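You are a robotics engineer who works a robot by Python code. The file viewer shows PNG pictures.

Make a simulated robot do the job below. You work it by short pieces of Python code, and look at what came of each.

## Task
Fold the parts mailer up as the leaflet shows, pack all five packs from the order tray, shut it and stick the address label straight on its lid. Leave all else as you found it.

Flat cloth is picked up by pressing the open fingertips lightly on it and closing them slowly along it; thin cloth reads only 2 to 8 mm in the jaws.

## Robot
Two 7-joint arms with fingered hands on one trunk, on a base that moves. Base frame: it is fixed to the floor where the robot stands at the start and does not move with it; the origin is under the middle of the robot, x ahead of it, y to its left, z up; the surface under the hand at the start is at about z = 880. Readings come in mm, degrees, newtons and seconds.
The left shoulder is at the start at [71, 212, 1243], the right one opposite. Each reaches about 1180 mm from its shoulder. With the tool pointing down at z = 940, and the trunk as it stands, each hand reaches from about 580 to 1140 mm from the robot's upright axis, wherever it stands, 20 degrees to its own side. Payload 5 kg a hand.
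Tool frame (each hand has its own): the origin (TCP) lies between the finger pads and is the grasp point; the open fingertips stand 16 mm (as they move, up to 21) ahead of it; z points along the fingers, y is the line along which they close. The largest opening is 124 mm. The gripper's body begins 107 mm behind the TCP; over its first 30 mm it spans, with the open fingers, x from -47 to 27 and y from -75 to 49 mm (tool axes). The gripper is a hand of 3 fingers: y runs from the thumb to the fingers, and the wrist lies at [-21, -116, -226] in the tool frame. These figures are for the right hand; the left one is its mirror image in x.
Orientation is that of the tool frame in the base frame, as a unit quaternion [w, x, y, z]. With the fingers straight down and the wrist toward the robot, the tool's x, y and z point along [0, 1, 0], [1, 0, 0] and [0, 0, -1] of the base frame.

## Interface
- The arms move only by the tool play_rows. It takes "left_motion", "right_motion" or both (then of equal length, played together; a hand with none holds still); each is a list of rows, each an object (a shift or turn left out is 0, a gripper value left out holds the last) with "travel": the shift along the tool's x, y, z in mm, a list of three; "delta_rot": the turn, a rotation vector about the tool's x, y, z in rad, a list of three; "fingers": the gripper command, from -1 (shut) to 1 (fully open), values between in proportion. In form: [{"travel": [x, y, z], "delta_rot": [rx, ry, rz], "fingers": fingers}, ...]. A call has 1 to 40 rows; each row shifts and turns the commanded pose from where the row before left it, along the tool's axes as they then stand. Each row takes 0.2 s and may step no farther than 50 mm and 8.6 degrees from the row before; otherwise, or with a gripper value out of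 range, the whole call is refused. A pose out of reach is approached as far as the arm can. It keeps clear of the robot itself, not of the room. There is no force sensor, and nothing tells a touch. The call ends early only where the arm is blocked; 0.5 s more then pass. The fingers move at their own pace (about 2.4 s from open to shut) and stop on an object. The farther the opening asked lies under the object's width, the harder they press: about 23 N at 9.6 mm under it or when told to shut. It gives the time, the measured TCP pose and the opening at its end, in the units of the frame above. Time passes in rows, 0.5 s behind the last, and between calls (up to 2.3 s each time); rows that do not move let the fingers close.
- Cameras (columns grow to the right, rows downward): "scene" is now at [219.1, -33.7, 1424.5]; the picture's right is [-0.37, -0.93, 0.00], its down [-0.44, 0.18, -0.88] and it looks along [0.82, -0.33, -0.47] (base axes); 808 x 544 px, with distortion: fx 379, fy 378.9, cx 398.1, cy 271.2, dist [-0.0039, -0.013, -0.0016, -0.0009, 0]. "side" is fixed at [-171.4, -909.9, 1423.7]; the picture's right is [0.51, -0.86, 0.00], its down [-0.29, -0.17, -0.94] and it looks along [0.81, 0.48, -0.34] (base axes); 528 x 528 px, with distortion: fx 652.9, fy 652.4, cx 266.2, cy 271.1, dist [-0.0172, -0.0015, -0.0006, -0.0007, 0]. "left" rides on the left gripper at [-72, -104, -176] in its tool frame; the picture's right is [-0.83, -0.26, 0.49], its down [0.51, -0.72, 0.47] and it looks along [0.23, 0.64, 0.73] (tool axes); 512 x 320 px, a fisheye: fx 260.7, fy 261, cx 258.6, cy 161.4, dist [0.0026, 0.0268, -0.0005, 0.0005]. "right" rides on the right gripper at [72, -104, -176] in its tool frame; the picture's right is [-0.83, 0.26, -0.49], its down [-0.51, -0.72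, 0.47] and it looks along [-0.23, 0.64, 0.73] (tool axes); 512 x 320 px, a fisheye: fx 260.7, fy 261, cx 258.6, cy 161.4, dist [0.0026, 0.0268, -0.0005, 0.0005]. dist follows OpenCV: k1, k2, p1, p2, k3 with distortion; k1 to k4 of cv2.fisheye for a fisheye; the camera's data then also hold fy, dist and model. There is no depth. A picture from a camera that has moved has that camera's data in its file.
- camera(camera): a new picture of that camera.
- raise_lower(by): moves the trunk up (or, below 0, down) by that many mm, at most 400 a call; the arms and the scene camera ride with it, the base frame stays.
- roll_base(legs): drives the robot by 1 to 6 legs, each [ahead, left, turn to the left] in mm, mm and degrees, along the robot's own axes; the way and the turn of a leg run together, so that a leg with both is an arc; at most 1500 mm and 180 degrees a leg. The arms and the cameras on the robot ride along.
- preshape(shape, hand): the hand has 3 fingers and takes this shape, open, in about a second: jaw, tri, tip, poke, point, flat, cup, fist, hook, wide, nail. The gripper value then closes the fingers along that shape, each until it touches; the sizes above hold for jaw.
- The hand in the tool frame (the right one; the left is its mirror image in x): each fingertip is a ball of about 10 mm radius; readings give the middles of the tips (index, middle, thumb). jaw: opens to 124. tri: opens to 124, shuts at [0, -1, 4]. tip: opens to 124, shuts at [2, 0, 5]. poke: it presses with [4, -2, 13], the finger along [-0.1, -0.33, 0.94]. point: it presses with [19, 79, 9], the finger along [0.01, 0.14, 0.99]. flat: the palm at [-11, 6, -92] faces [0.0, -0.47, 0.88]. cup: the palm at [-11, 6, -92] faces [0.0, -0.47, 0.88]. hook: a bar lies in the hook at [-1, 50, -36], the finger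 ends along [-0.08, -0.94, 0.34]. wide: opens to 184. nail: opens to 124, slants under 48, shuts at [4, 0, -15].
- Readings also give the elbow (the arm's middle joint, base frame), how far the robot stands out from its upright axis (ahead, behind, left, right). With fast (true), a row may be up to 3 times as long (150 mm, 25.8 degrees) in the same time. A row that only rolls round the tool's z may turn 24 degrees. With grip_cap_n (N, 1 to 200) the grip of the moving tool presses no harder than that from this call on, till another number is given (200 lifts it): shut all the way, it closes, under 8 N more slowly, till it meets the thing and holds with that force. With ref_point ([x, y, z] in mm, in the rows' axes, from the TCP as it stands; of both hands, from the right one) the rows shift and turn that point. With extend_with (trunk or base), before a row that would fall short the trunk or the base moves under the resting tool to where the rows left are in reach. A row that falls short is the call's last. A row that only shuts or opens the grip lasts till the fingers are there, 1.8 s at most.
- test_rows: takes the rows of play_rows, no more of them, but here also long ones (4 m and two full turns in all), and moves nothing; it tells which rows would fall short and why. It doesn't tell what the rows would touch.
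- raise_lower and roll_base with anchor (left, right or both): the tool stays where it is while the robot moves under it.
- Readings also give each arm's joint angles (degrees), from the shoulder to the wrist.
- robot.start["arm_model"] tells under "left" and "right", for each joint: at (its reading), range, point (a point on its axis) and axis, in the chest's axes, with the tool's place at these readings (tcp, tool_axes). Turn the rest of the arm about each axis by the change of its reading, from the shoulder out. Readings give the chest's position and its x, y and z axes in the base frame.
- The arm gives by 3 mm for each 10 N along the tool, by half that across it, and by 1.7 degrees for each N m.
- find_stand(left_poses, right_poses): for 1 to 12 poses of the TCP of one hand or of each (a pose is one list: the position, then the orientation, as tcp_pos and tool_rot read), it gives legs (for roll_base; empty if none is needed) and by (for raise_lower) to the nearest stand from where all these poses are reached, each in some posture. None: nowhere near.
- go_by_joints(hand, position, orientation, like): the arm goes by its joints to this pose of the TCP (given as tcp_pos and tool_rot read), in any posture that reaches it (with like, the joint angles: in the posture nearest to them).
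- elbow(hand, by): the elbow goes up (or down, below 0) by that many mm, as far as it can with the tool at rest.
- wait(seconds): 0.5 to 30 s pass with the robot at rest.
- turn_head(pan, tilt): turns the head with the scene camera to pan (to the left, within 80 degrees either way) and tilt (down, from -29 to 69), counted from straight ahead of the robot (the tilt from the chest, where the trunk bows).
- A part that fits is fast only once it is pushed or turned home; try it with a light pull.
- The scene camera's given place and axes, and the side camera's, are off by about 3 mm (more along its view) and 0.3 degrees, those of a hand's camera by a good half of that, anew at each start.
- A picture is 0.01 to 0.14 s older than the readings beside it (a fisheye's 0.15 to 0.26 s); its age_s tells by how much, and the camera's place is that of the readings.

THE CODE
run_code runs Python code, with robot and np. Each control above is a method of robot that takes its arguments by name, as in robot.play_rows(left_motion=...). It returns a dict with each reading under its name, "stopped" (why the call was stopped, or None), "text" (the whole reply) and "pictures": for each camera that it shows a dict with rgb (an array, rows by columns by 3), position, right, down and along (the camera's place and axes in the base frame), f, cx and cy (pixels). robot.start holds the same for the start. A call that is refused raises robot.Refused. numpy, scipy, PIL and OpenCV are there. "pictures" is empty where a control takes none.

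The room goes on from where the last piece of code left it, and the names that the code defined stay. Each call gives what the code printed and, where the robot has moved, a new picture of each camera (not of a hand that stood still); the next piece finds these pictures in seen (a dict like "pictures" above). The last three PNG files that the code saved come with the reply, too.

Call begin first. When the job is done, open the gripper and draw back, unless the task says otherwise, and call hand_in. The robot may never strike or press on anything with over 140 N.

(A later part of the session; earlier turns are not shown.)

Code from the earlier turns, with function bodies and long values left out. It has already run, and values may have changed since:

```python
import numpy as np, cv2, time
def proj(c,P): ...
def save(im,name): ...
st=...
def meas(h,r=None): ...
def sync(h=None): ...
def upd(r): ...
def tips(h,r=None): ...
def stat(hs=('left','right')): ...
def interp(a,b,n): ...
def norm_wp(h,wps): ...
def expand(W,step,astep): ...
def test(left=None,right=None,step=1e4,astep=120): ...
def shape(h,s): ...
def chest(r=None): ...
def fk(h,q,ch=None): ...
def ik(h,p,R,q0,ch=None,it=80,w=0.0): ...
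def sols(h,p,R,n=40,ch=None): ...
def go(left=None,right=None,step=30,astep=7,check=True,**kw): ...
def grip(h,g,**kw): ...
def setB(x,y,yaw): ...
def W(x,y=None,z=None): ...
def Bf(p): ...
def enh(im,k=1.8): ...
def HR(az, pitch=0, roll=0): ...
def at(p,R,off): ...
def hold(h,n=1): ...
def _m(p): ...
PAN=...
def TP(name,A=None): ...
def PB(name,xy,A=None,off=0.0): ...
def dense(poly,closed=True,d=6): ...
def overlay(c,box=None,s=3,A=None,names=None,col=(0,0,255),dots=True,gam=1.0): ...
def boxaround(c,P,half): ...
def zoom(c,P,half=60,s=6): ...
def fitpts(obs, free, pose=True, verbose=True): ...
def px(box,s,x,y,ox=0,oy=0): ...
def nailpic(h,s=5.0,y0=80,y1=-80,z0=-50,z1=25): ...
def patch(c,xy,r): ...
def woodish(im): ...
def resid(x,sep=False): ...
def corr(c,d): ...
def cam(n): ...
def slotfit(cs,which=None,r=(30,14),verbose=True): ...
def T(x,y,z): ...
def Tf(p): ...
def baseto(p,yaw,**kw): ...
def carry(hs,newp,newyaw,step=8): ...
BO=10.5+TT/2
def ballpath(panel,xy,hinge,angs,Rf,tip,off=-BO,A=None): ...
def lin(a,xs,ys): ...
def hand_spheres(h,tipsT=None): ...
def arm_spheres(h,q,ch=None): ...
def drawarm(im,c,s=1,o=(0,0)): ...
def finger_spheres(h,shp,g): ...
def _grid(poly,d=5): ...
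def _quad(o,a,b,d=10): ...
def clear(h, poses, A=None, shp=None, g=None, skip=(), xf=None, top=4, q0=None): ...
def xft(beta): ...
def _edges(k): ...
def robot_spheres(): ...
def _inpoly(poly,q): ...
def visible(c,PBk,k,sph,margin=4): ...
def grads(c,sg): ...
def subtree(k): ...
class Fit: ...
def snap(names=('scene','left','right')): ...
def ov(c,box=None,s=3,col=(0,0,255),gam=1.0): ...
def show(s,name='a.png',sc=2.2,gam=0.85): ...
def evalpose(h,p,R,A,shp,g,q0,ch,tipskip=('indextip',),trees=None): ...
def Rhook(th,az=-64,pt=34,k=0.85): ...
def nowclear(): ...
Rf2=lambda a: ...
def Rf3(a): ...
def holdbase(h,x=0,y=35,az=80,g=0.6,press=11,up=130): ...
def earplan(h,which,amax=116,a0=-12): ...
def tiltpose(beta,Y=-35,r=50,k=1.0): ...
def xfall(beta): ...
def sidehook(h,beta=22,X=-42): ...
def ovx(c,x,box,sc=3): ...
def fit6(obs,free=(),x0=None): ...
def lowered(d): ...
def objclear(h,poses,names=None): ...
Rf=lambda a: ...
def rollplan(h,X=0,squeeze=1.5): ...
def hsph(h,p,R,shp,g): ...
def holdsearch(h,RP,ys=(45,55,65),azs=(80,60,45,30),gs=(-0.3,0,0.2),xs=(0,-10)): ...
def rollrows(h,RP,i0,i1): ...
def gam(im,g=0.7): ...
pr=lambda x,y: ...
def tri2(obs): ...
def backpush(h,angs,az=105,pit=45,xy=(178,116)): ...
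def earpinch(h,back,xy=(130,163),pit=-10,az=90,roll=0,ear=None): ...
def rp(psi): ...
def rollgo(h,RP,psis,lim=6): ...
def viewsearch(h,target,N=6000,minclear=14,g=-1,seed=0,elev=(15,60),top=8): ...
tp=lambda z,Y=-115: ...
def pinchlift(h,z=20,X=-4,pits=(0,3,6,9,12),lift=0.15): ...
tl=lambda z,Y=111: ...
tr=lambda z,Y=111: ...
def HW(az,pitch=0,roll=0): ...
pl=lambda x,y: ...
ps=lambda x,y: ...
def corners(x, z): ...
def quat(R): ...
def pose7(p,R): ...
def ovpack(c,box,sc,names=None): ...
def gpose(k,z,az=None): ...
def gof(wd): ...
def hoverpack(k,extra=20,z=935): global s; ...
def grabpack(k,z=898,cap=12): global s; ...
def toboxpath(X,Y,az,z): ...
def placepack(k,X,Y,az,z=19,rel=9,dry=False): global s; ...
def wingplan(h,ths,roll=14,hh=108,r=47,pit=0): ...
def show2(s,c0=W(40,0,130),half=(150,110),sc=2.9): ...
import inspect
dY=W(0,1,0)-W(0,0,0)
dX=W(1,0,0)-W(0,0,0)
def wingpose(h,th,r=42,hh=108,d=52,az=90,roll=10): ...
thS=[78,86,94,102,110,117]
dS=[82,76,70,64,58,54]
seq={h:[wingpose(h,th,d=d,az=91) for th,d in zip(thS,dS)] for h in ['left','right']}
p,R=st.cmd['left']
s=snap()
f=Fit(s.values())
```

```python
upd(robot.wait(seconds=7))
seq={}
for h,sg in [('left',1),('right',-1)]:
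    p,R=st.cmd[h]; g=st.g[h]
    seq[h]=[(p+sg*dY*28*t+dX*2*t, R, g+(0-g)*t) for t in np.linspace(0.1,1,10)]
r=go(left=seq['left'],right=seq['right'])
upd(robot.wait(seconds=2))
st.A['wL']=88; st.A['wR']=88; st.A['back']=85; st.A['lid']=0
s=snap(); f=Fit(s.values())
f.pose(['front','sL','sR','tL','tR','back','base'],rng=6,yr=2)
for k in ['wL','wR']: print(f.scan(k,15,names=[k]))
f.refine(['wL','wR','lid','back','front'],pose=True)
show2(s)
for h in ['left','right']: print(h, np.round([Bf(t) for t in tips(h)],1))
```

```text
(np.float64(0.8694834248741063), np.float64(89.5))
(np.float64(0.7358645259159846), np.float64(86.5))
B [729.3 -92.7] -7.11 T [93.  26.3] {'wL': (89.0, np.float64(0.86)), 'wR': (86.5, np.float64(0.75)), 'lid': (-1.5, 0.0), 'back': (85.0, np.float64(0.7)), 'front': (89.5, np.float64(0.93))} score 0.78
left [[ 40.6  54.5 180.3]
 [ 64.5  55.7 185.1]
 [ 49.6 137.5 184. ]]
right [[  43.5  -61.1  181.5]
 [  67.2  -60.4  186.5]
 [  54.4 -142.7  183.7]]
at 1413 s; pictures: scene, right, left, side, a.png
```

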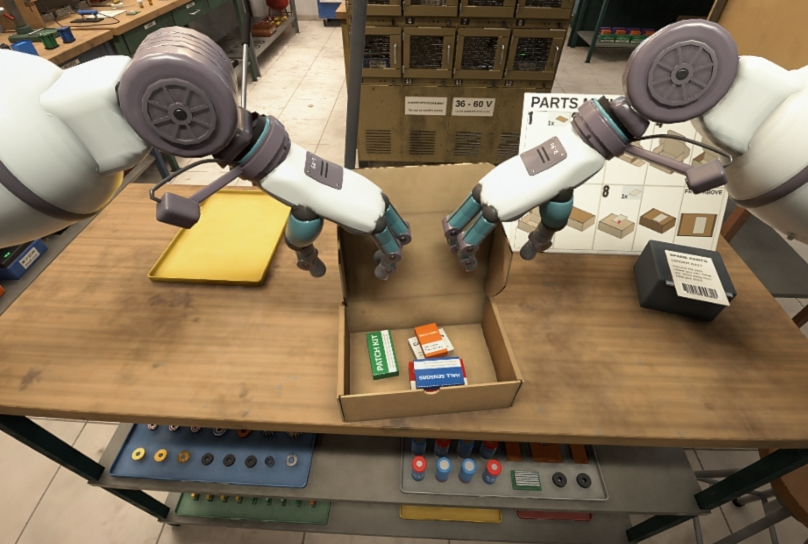

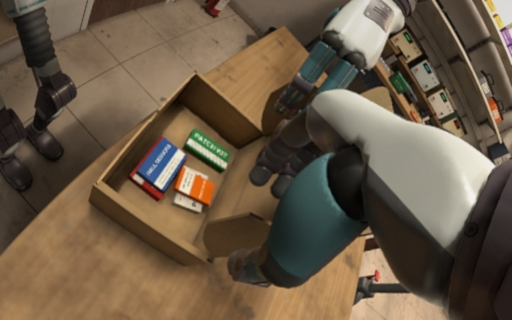

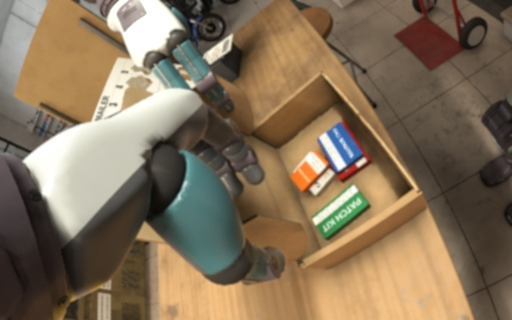

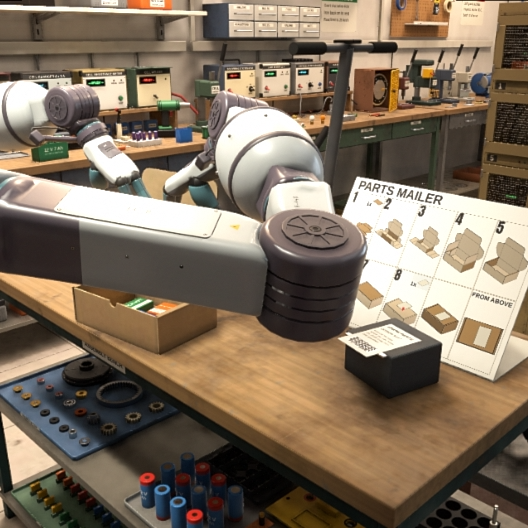

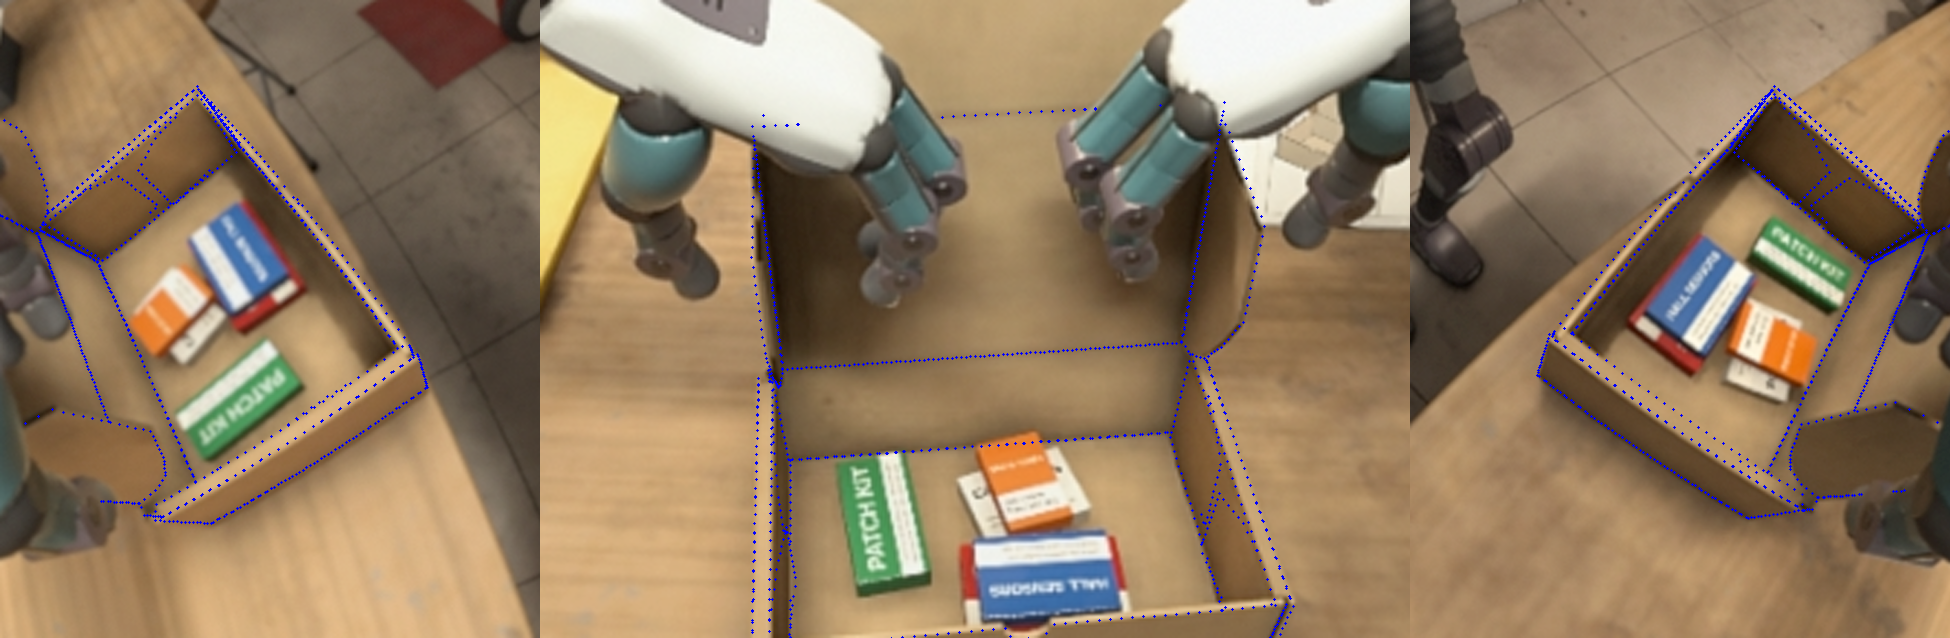

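```python
dZ=np.array([0,0,1.])
seq={}
for h,sg in [('left',1),('right',-1)]:
    p,R=st.cmd[h]; g=st.g[h]
    seq[h]=[(p-dX*8+dZ*25,R,g),(p-dX*15+dZ*70,R,g),(p-dX*15+dZ*85+sg*dY*130,R,g)]
    clear(h,interp((p,R),seq[h][0][:2],2)+interp(seq[h][0][:2],seq[h][1][:2],4)+interp(seq[h][1][:2],seq[h][2][:2],6),g=g)
    objclear(h,[seq[h][2][:2]])
test(left=seq['left'],right=seq['right'])
```

```text
left clear: [('thumbtip/wL', 16, 0), ('middletip/lid', 25, 0), ('middle1/lid', 28, 0), ('thumb1/wL', 30, 0)]
left {'leaflet': (504, 'middle1', 0), 'disp': (600, 'middle1', 0), 'table(arm)': (336, 'elbow', 0)}
right clear: [('thumbtip/wR', 19, 0), ('middletip/lid', 23, 0), ('middle1/lid', 26, 0), ('middle1/tuck', 29, 0)]
right {'leaflet': (305, 'middletip', 0), 'disp': (227, 'thumbtip', 0), 'table(arm)': (285, 'elbow', 0)}
at 1413 s; pictures: scene, side
```

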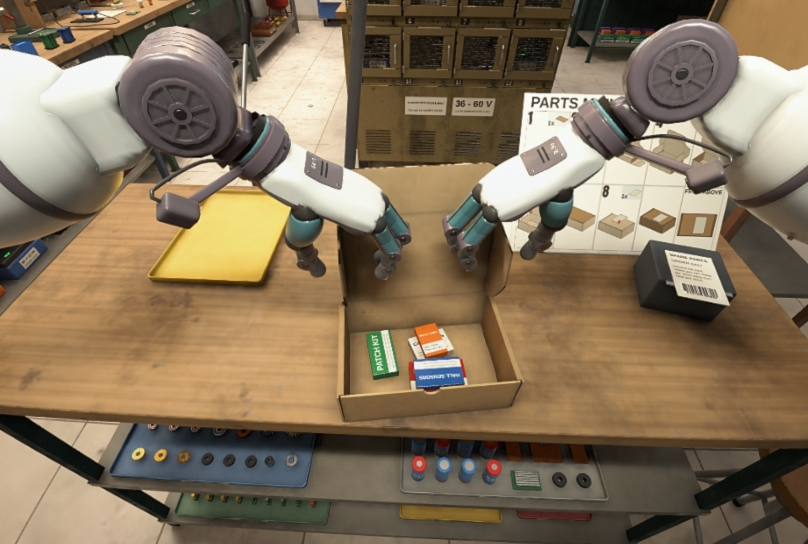

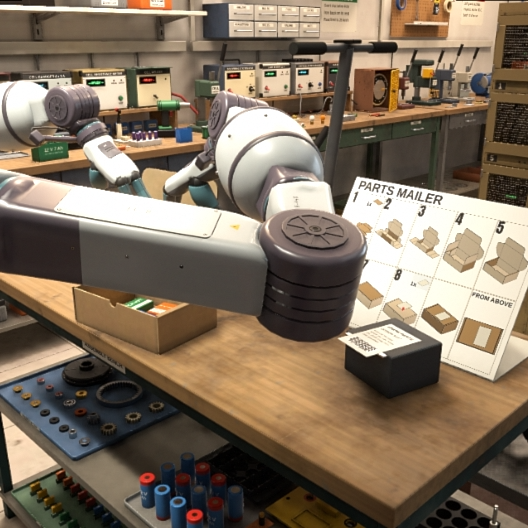

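```python
t=test(left=seq['left'],right=seq['right']); print(type(t), (t if isinstance(t,str) else str(t))[:400])
r=go(left=seq['left'],right=seq['right'],step=15)
s=snap(); f=Fit(s.values())
f.refine(['wL','wR','lid','tuck','back','front'],pose=True)
b=boxaround(s['scene'],W(40,0,150),(130,140)); save(ov(s['scene'],b,4,gam=0.85),'a.png')
print(PAN['lid'],PAN['tuck'],PAN['wL'],PAN['back'])
```

```text
<class 'str'> every row is in reach
left fingertips at the last pose, as now bent (base frame): [[774.0, 89.0, 1145.0], [798.0, 86.0, 1149.0], [794.0, 170.0, 1149.0]]
right fingertips at the last pose, as now bent (base frame): [[736.0, -286.0, 1147.0], [760.0, -288.0, 1151.0], [737.0, -369.0, 1149.0]]
B [729.8 -93.2] -6.76 T [93.6 25.9] {'wL': (89.0, np.float64(0.76)), 'wR': (86.5, np.float64(0.82)), 'lid': (-1.5, 0.0), 'tuck': (0.5, np.float64(0.82)), 'back': (85.0, np.float64(0.66)), 'front': (92.5, np.float64(0.89))} score 0.75
('back', (150, 0), (0, -1, 0), [(150, -109.5), (300, -109.5), (300, 109.5), (150, 109.5)]) ('lid', (300, 0), (0, -1, 0), [(300, -104), (348, -103), (361, -98), (366, -86), (366, 86), (361, 98), (348, 103), (300, 104)]) ('lid', (0, 109.5), (1, 0, 0), [(151, 109.5), (153, 120), (158, 130), (166, 140), (187, 155), (217, 171), (272, 171), (293, 109.5)]) ('base', (76.5, 0), (0, -1, 0), [(76.5, -117), (150, -117), (150, 117), (76.5, 117)])
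at 1416 s; pictures: scene, right, left, side, a.png
```

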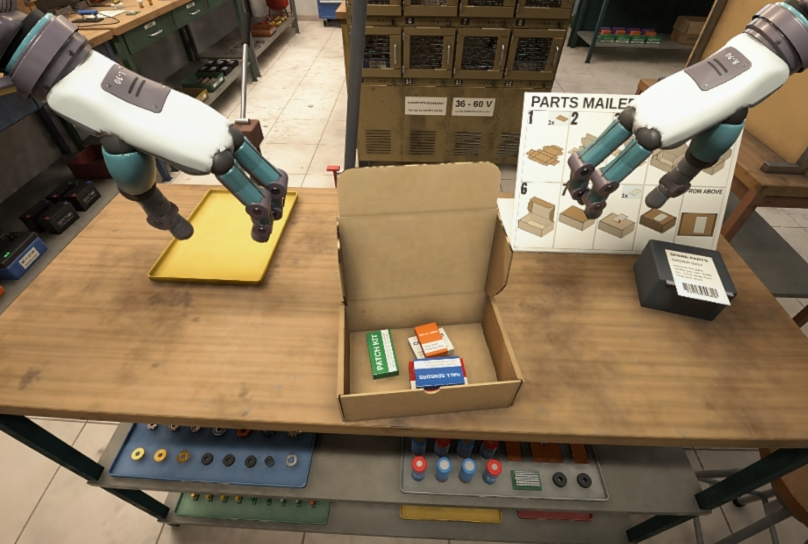

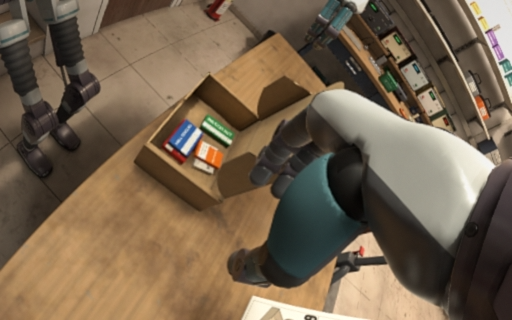

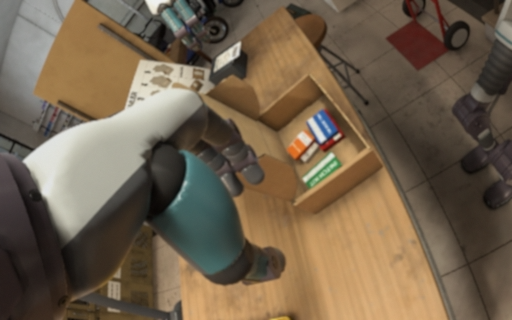

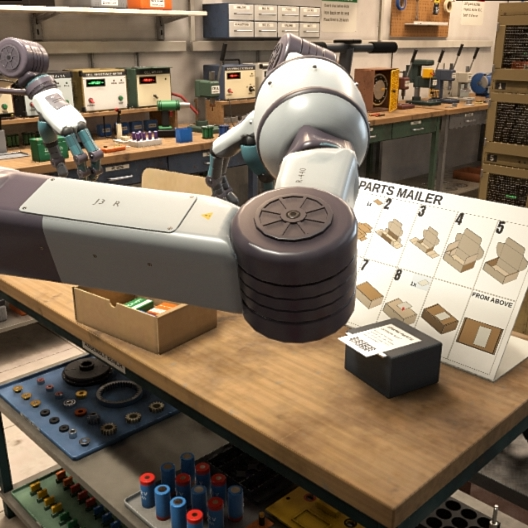

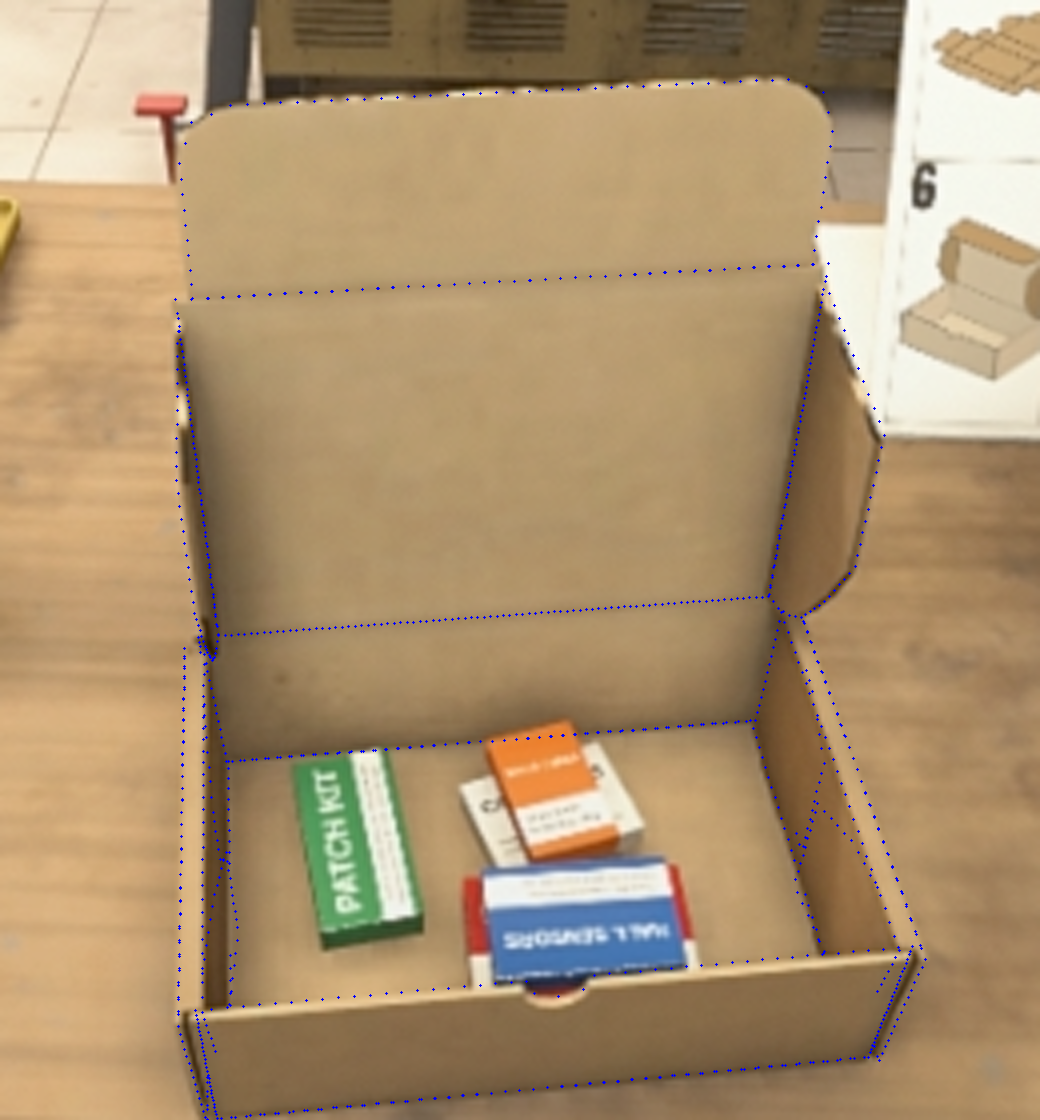

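```python
st.A['front']=89
shape('right','wide')
def tt(h):
    p,R=meas(h); return np.round((tips(h)-p)@R,1)
print(tt('right'), st.g['right'])
for g in [0.8,0.6,1.0]:
    r=grip('right',g); hold('right',2); print(g,tt('right').tolist(), [ (k,v) for k,v in st.last.items() if 'open' in k and 'right' in k])
print([k for k in st.last.keys()])
print(st.last['text'][:1800])
```

```text
[[   8.9  100.3  -19.2]
 [ -16.1   97.3  -14.9]
 [  -0.6 -101.5  -18.3]] 1.0
0.8 [[9.4, 91.8, -10.2], [-16.2, 92.1, -9.3], [0.2, -93.9, -9.9]] [('right_opening', 165.8)]
0.6 [[9.5, 83.1, -3.1], [-15.8, 83.0, -2.6], [-0.5, -84.4, -4.5]] [('right_opening', 146.9)]
1.0 [[8.1, 101.1, -19.3], [-16.2, 102.0, -17.6], [0.0, -102.4, -18.5]] [('right_opening', 183.1)]
['stopped', 'text', 'time_s', 'left_tcp_pos', 'left_tool_rot', 'left_opening', 'left_shape', 'left_fingertips', 'left_joint angles', 'left_elbow', 'right_tcp_pos', 'right_tool_rot', 'right_opening', 'right_shape', 'right_fingertips', 'right_joint angles', 'right_elbow', "right joints allow a turn about the tool's z of", 'trunk travel left (down, up)', 'robot x, y, heading', 'stands out', 'chest position', 'chest axes', 'head pan, tilt', 'pictures']
time_s: 1422.7
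left_tcp_pos: [788.8, 128.4, 1152.4]
left_tool_rot: [0.005, 0.994, -0.066, 0.088]
left_opening: 61.1
left_shape: jaw
left_fingertips: [[-9.2, 41.5, 5.2], [15.2, 40.1, 4.7], [-0.4, -41.6, 3.1]]
left_joint angles: [111.5, 70.0, -64.9, 128.6, 109.5, -69.7, -29.0]
left_elbow: [626.3, 635.9, 1244.0]
right_tcp_pos: [740.1, -327.0, 1153.2]
right_tool_rot: [0.088, 0.042, 0.995, -0.003]
right_opening: 183.1
right_shape: wide
right_fingertips: [[8.1, 101.1, -19.3], [-16.2, 102.0, -17.6], [0.0, -102.4, -18.5]]
right_joint angles: [103.5, 69.6, -57.0, 115.0, 118.3, -80.1, -53.5]
right_elbow: [345.5, -634.9, 1219.6]
right joints allow a turn about the tool's z of: [200.0, -140.0]
trunk travel left (down, up): [-438.0, 125.0]
robot x, y, heading: [224.9, 54.1, -12.3]
stands out: [641.0, 260.0, 737.0, 739.0]
chest position: [275.5, 44.9, 1254.6]
chest axes: [[0.8732, -0.1913, -0.4483], [0.2141, 0.9768, 0.0], [0.4379, -0.096, 0.8939]]
head pan, tilt: [0.0, 44.9]
at 1423 s; pictures: scene, right, side
```

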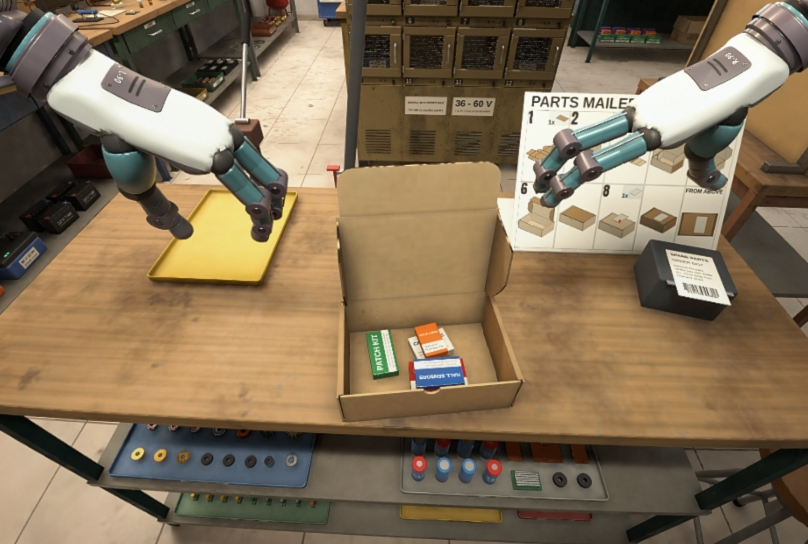

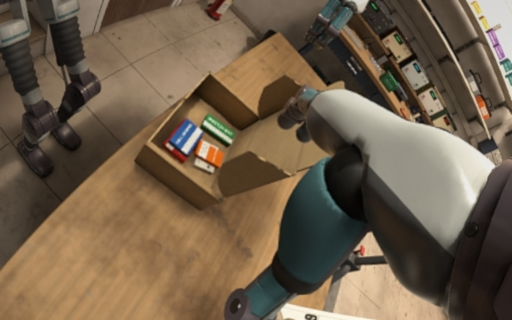

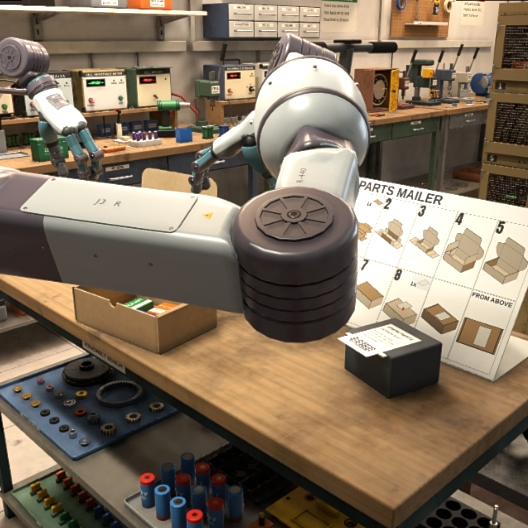

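```python
grip('right',0.7); hold('right',2)
s=snap(); p,R=meas('right'); print(tt('right').tolist())
# rectify scene and left cameras onto the hand's y-z plane
def handview(c,x0=0,sc=3):
    ys=np.arange(-130,130,1/sc); zs=np.arange(-170,30,1/sc)
    Y,Z=np.meshgrid(ys,zs); P=p+x0*R[:,0]+Y[...,None]*R[:,1]+Z[...,None]*R[:,2]
    uv=proj(c,P.reshape(-1,3)).reshape(P.shape[0],P.shape[1],2).astype(np.float32)
    im=cv2.remap(c['rgb'],uv[...,0],uv[...,1],cv2.INTER_CUBIC).copy()
    for y in range(-120,130,20):
        cv2.line(im,(int((y+130)*sc),0),(int((y+130)*sc),im.shape[0]),(255,255,0) if y else (255,0,0),1)
    for z in range(-160,30,20):
        cv2.line(im,(0,int((z+170)*sc)),(im.shape[1],int((z+170)*sc)),(255,255,0) if z else (255,0,0),1)
    return im
save(np.hstack([handview(s['scene'],9),handview(s['scene'],0)]),'a.png')
print((s['scene']['position']-p)@R)
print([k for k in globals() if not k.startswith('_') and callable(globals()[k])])
```

```text
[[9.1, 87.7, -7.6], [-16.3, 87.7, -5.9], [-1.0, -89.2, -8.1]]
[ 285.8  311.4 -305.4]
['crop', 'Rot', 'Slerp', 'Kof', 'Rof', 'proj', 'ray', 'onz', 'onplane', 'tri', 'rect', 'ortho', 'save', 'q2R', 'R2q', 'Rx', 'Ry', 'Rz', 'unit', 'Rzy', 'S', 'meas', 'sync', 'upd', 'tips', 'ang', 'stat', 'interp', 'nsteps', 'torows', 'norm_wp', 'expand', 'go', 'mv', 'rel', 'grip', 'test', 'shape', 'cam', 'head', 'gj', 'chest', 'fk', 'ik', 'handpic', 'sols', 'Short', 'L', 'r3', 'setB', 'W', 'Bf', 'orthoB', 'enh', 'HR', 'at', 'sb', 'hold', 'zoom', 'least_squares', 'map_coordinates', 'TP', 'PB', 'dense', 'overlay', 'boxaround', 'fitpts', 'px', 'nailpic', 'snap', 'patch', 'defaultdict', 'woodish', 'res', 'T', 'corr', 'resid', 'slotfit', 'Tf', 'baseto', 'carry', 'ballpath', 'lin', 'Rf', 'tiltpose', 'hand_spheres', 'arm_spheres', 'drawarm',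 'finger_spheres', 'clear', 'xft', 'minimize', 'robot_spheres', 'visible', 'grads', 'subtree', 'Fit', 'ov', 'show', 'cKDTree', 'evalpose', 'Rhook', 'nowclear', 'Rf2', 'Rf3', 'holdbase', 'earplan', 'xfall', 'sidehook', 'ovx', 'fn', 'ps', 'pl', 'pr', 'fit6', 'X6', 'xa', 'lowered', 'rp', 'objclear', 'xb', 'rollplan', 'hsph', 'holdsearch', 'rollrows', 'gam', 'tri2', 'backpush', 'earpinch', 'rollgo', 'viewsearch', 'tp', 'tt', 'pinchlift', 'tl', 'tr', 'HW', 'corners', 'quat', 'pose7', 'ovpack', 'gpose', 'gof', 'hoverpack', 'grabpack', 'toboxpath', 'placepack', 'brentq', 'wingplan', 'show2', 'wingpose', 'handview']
at 1425 s; pictures: scene, right, side, a.png
```

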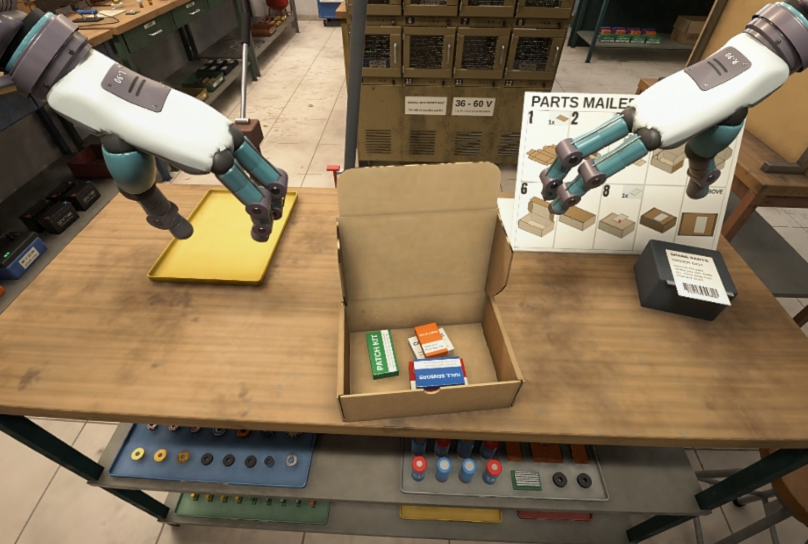

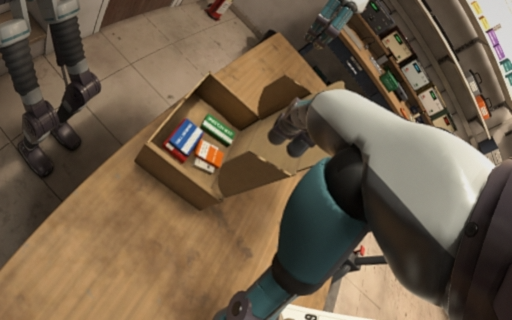

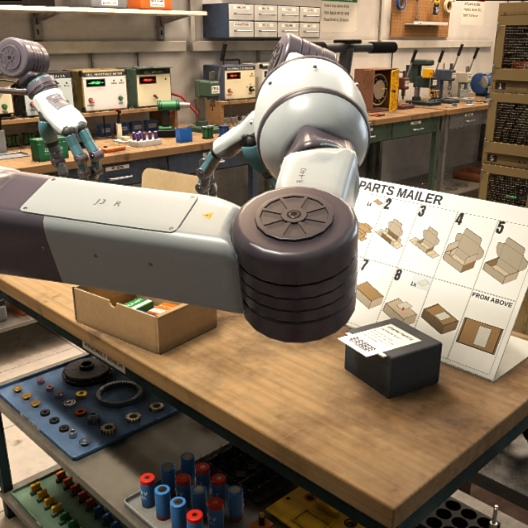

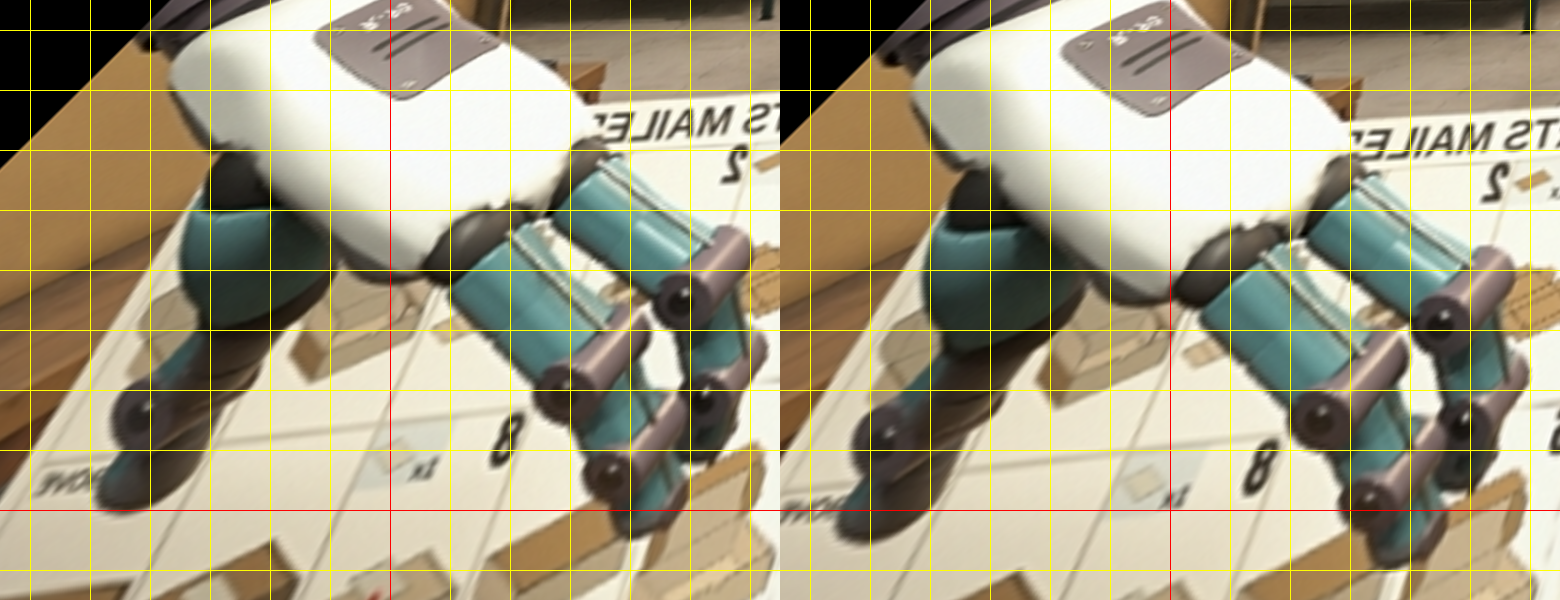

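```python
shape('right','jaw')
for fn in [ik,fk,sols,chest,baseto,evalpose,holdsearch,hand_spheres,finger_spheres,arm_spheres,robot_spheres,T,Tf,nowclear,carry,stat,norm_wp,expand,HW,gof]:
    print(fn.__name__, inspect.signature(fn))
print(np.round(st.BR.T@HR(0,0,40),2)); print(np.round(st.BR.T@HR(0,30,0),2))
am=robot.start['arm_model']
for h in ['left','right']:
    js=am[h]
    print(h, js if not isinstance(js,dict) else {k:(v if k!='joints' else [j['range'] for j in v]) for k,v in js.items()})
print(ik('left',*st.cmd['left']))
```

```text
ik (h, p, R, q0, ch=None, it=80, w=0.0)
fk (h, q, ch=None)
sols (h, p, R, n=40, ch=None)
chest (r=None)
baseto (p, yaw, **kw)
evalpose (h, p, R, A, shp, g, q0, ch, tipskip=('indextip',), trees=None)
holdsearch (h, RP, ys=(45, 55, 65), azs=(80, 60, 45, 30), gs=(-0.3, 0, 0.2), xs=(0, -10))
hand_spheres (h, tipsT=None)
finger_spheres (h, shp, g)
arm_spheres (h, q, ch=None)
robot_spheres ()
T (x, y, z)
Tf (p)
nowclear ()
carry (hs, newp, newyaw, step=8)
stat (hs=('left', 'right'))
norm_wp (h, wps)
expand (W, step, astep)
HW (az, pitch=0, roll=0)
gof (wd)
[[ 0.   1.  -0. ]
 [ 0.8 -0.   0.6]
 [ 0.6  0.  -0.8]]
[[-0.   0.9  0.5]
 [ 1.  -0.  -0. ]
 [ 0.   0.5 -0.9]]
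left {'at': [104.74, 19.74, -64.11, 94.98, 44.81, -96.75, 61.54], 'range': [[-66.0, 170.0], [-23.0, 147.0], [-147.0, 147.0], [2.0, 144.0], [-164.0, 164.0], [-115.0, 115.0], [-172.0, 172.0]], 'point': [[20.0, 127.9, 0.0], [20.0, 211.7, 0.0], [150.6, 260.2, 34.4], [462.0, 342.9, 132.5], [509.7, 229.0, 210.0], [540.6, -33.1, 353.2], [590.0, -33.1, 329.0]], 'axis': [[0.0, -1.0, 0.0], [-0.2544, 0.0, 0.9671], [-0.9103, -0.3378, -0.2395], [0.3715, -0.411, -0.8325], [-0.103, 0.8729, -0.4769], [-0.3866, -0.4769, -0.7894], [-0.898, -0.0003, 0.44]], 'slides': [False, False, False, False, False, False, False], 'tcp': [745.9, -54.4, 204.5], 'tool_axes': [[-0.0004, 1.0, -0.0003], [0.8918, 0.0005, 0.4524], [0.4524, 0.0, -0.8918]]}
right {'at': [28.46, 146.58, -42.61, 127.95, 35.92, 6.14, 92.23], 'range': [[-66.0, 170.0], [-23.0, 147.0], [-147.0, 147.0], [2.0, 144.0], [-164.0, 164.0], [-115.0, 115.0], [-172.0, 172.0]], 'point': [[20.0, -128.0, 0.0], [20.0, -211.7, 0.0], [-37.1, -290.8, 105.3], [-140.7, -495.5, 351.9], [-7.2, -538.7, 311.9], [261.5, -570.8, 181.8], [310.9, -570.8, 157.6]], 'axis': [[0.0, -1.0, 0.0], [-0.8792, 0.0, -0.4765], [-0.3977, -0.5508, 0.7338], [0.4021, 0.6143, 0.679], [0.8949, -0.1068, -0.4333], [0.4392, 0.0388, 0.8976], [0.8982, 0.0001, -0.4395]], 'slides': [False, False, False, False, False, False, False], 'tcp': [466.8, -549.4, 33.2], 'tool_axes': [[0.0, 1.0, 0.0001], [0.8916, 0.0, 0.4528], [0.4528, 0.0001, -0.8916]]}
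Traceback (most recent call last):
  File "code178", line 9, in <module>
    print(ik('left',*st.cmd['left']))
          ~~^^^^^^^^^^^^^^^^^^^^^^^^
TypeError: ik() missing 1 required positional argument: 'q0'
at 1426 s; pictures: scene, right, side
```

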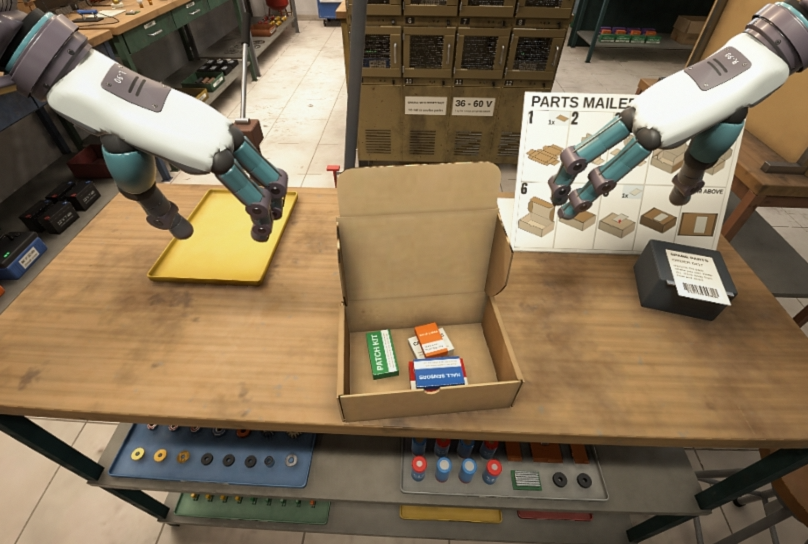

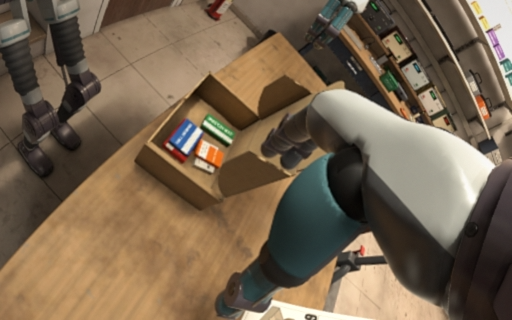

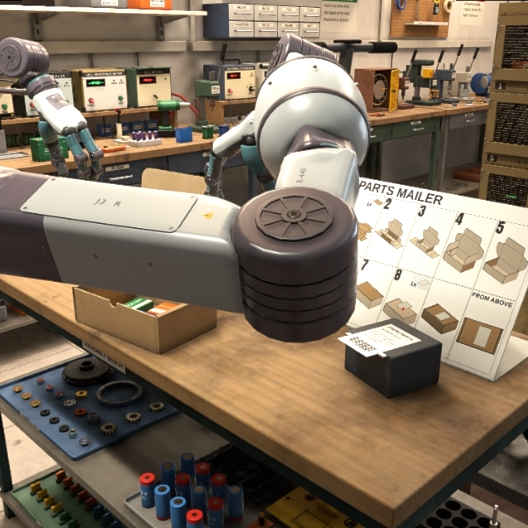

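```python
r=upd(robot.roll_base(legs=[[-170,-30,0]])); sync()
print(st.last['stopped'], st.last['robot x, y, heading'])
s=snap(); f=Fit(s.values())
f.pose(['front','sL','sR','tL','tR','back','base','tuck'],rng=10,yr=2)
f.refine(['wL','wR','lid','tuck','back'],pose=True)
b=boxaround(s['scene'],W(40,0,150),(110,120)); save(ov(s['scene'],b,4,gam=0.85),'a.png')
q={h:np.array(st.last[h+'_joint angles']) for h in ['left','right']}
print(ik('left',*st.cmd['left'],q['left']))
```

```text
None [56.9, 64.4, -12.7]
B [728.9 -93.3] -6.94 T [92.8 25.6] {'wL': (90.0, np.float64(0.88)), 'wR': (86.5, np.float64(0.78)), 'lid': (-4.0, 0.0), 'tuck': (8.0, np.float64(0.97)), 'back': (85.0, np.float64(0.74))} score 0.77
(array([111.5,  70.1, -64.8, 128.6, 109.6, -69.7, -29. ]), np.float64(0.0017400399472230288), array([[ 152.7,  173. , 1245.4],
       [ 170.8,  254.9, 1245.4],
       [ 247.3,  376.2, 1241.1],
       [ 454.7,  641.6, 1243.3],
       [ 528.6,  525.4, 1291.2],
       [ 615.9,  251.7, 1378.4],
       [ 619.1,  218. , 1335. ]]))
at 1428 s; pictures: scene, right, left, side, a.png
```

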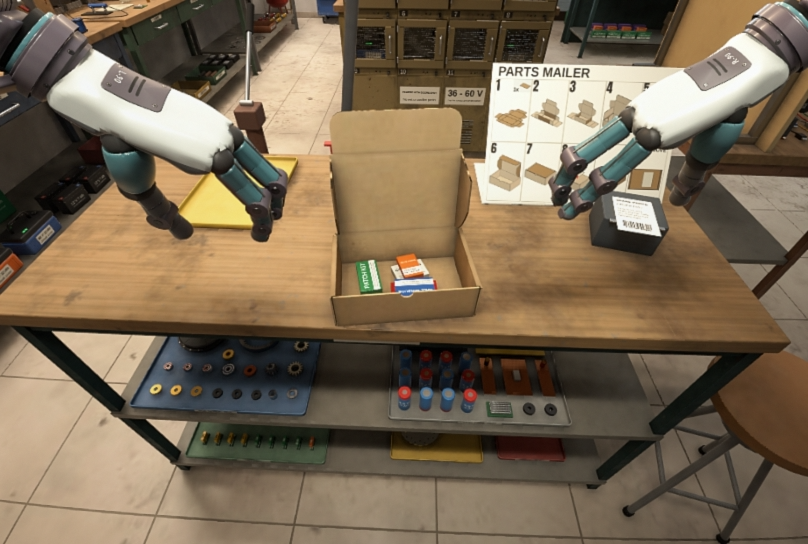

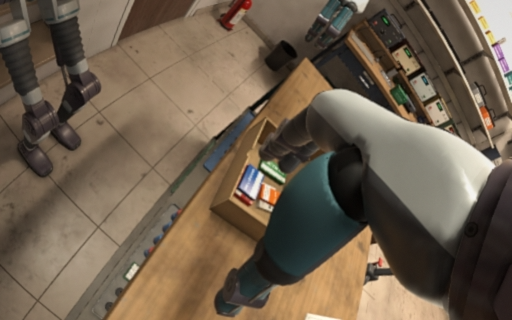

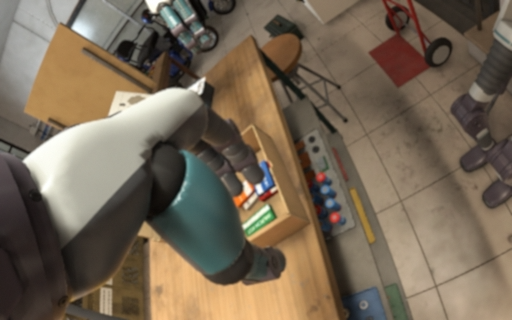

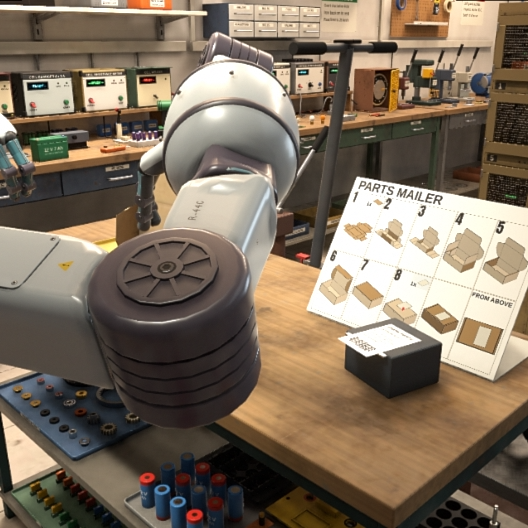

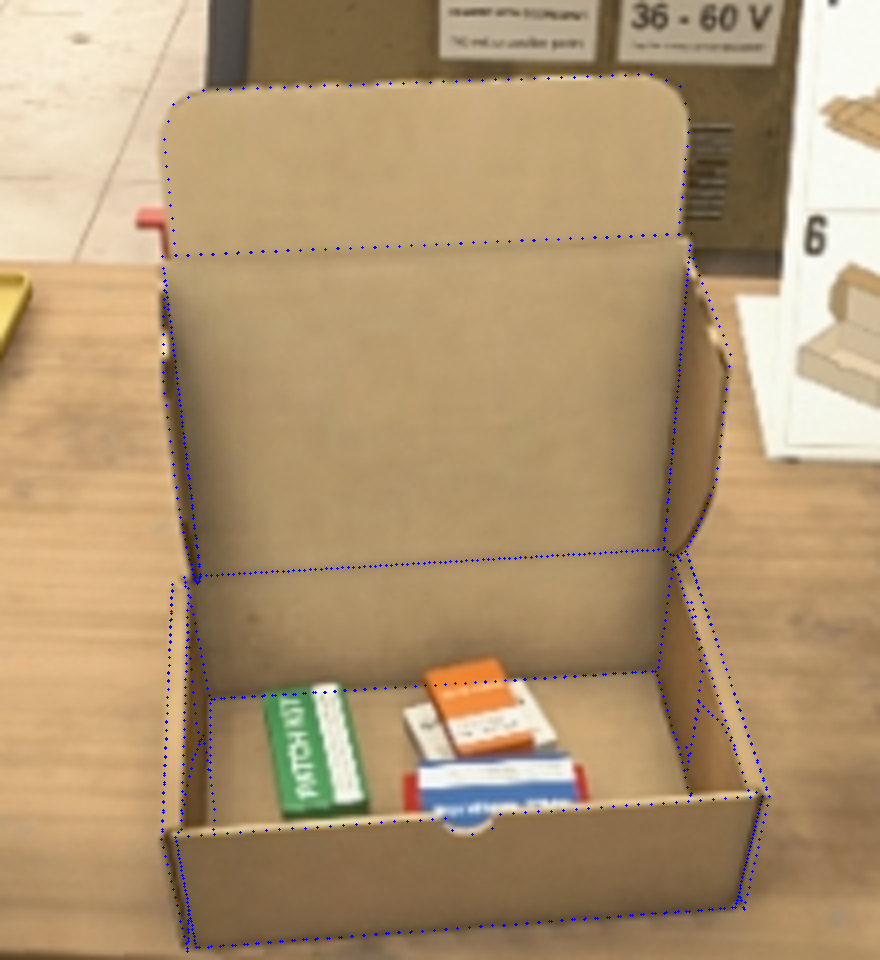

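```python
st.A['lid']=-1.5; st.A['tuck']=0
dY=W(0,1,0)-W(0,0,0); dX=W(1,0,0)-W(0,0,0)
PP={}
for h,sg in [('left',1),('right',-1)]:
    R=HR(-sg*90,0,sg*15); off=[16*sg,41.5,4.5]
    P=lambda x,z: at(W(x,sg*95,z),R,off)
    PP[h]=[(P(-125,150),R,0.0),(P(-108,30),R,0.0),(P(-76.5-BO-1,30),R,0.0)]
    clear(h,interp(st.cmd[h],PP[h][0][:2],6)+interp(PP[h][0][:2],PP[h][1][:2],6)+[PP[h][2][:2]],g=0.0)
    objclear(h,[w[:2] for w in PP[h]])
print(test(left=PP['left'],right=PP['right']))
```

```text
left clear: [('middletip/front', 1, 12), ('middle1/front', 3, 12), ('middle0/front', 11, 12), ('middletip/iL', 13, 12)]
left {'leaflet': (453, 'middle1', 2), 'disp': (489, 'middle0', 2), 'table(arm)': (214, 'wristj', 2)}
right clear: [('middletip/front', 1, 12), ('middle1/front', 3, 12), ('middle0/front', 11, 12), ('middletip/iR', 12, 12)]
right {'leaflet': (353, 'thumbtip', 2), 'disp': (251, 'thumbtip', 2), 'table(arm)': (200, 'wristj', 2)}
every row is in reach
left fingertips at the last pose, as now bent (base frame): [[628.0, 15.0, 904.0], [651.0, 13.0, 910.0], [646.0, 96.0, 908.0]]
right fingertips at the last pose, as now bent (base frame): [[608.0, -143.0, 904.0], [632.0, -145.0, 911.0], [599.0, -287.0, 908.0]]
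at 1430 s; pictures: scene, side
```

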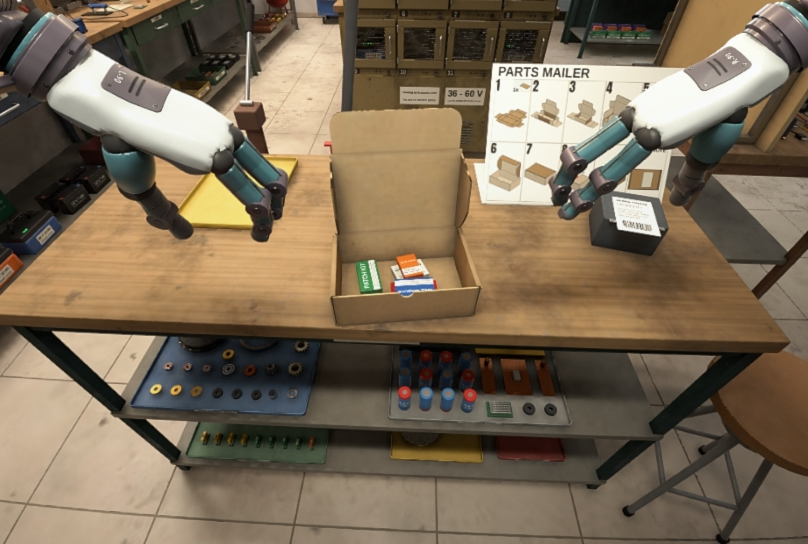

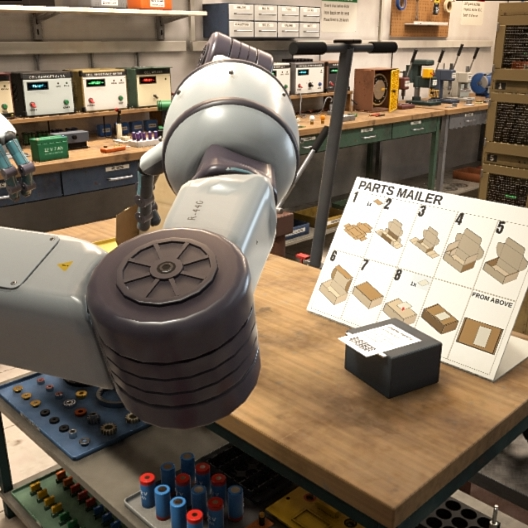

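```python
r=go(left=PP['left'][:2],right=PP['right'][:2],step=25)
r=go(left=PP['left'][2:],right=PP['right'][2:],step=6)
B0p,B0R,B0y=st.Bp.copy(),st.BR.copy(),st.Byaw
rel_={h:(B0R.T@(st.cmd[h][0]-B0p),B0R.T@st.cmd[h][1]) for h in ['left','right']}
tgt=T(165,25,0); print(tgt)
seq={h:[] for h in rel_}
for t in np.linspace(0.1,1,10):
    setB(*(B0p+(tgt-B0p)*t)[:2],B0y+(-13-B0y)*t)
    for h in rel_: seq[h].append((st.Bp+st.BR@rel_[h][0],st.BR@rel_[h][1],0.0))
r=go(left=seq['left'],right=seq['right'],step=5)
dY=W(0,1,0)-W(0,0,0); dX=W(1,0,0)-W(0,0,0)
r=go(**{h:[(st.cmd[h][0]-dX*20+dZ*5,st.cmd[h][1],0.0),(st.cmd[h][0]-dX*30+dZ*130+sg*dY*80,st.cmd[h][1],0.0)] for h,sg in [('left',1),('right',-1)]},step=15)
s=snap(); f=Fit(s.values())
f.pose(['front','sL','sR','tL','tR','back','base','tuck'],rng=10,yr=2)
f.refine(['wL','wR','lid','back'],pose=True)
show2(s,half=(110,110))
```

```text
[ 798.6 -112.4  880. ]
B [ 793.9 -108.2] -12.65 T [159.4  27.9] {'wL': (88.5, np.float64(0.9)), 'wR': (86.0, np.float64(0.86)), 'lid': (-2.0, 0.0), 'back': (85.0, np.float64(0.74))} score 0.77
at 1444 s; pictures: scene, right, left, side, a.png
```

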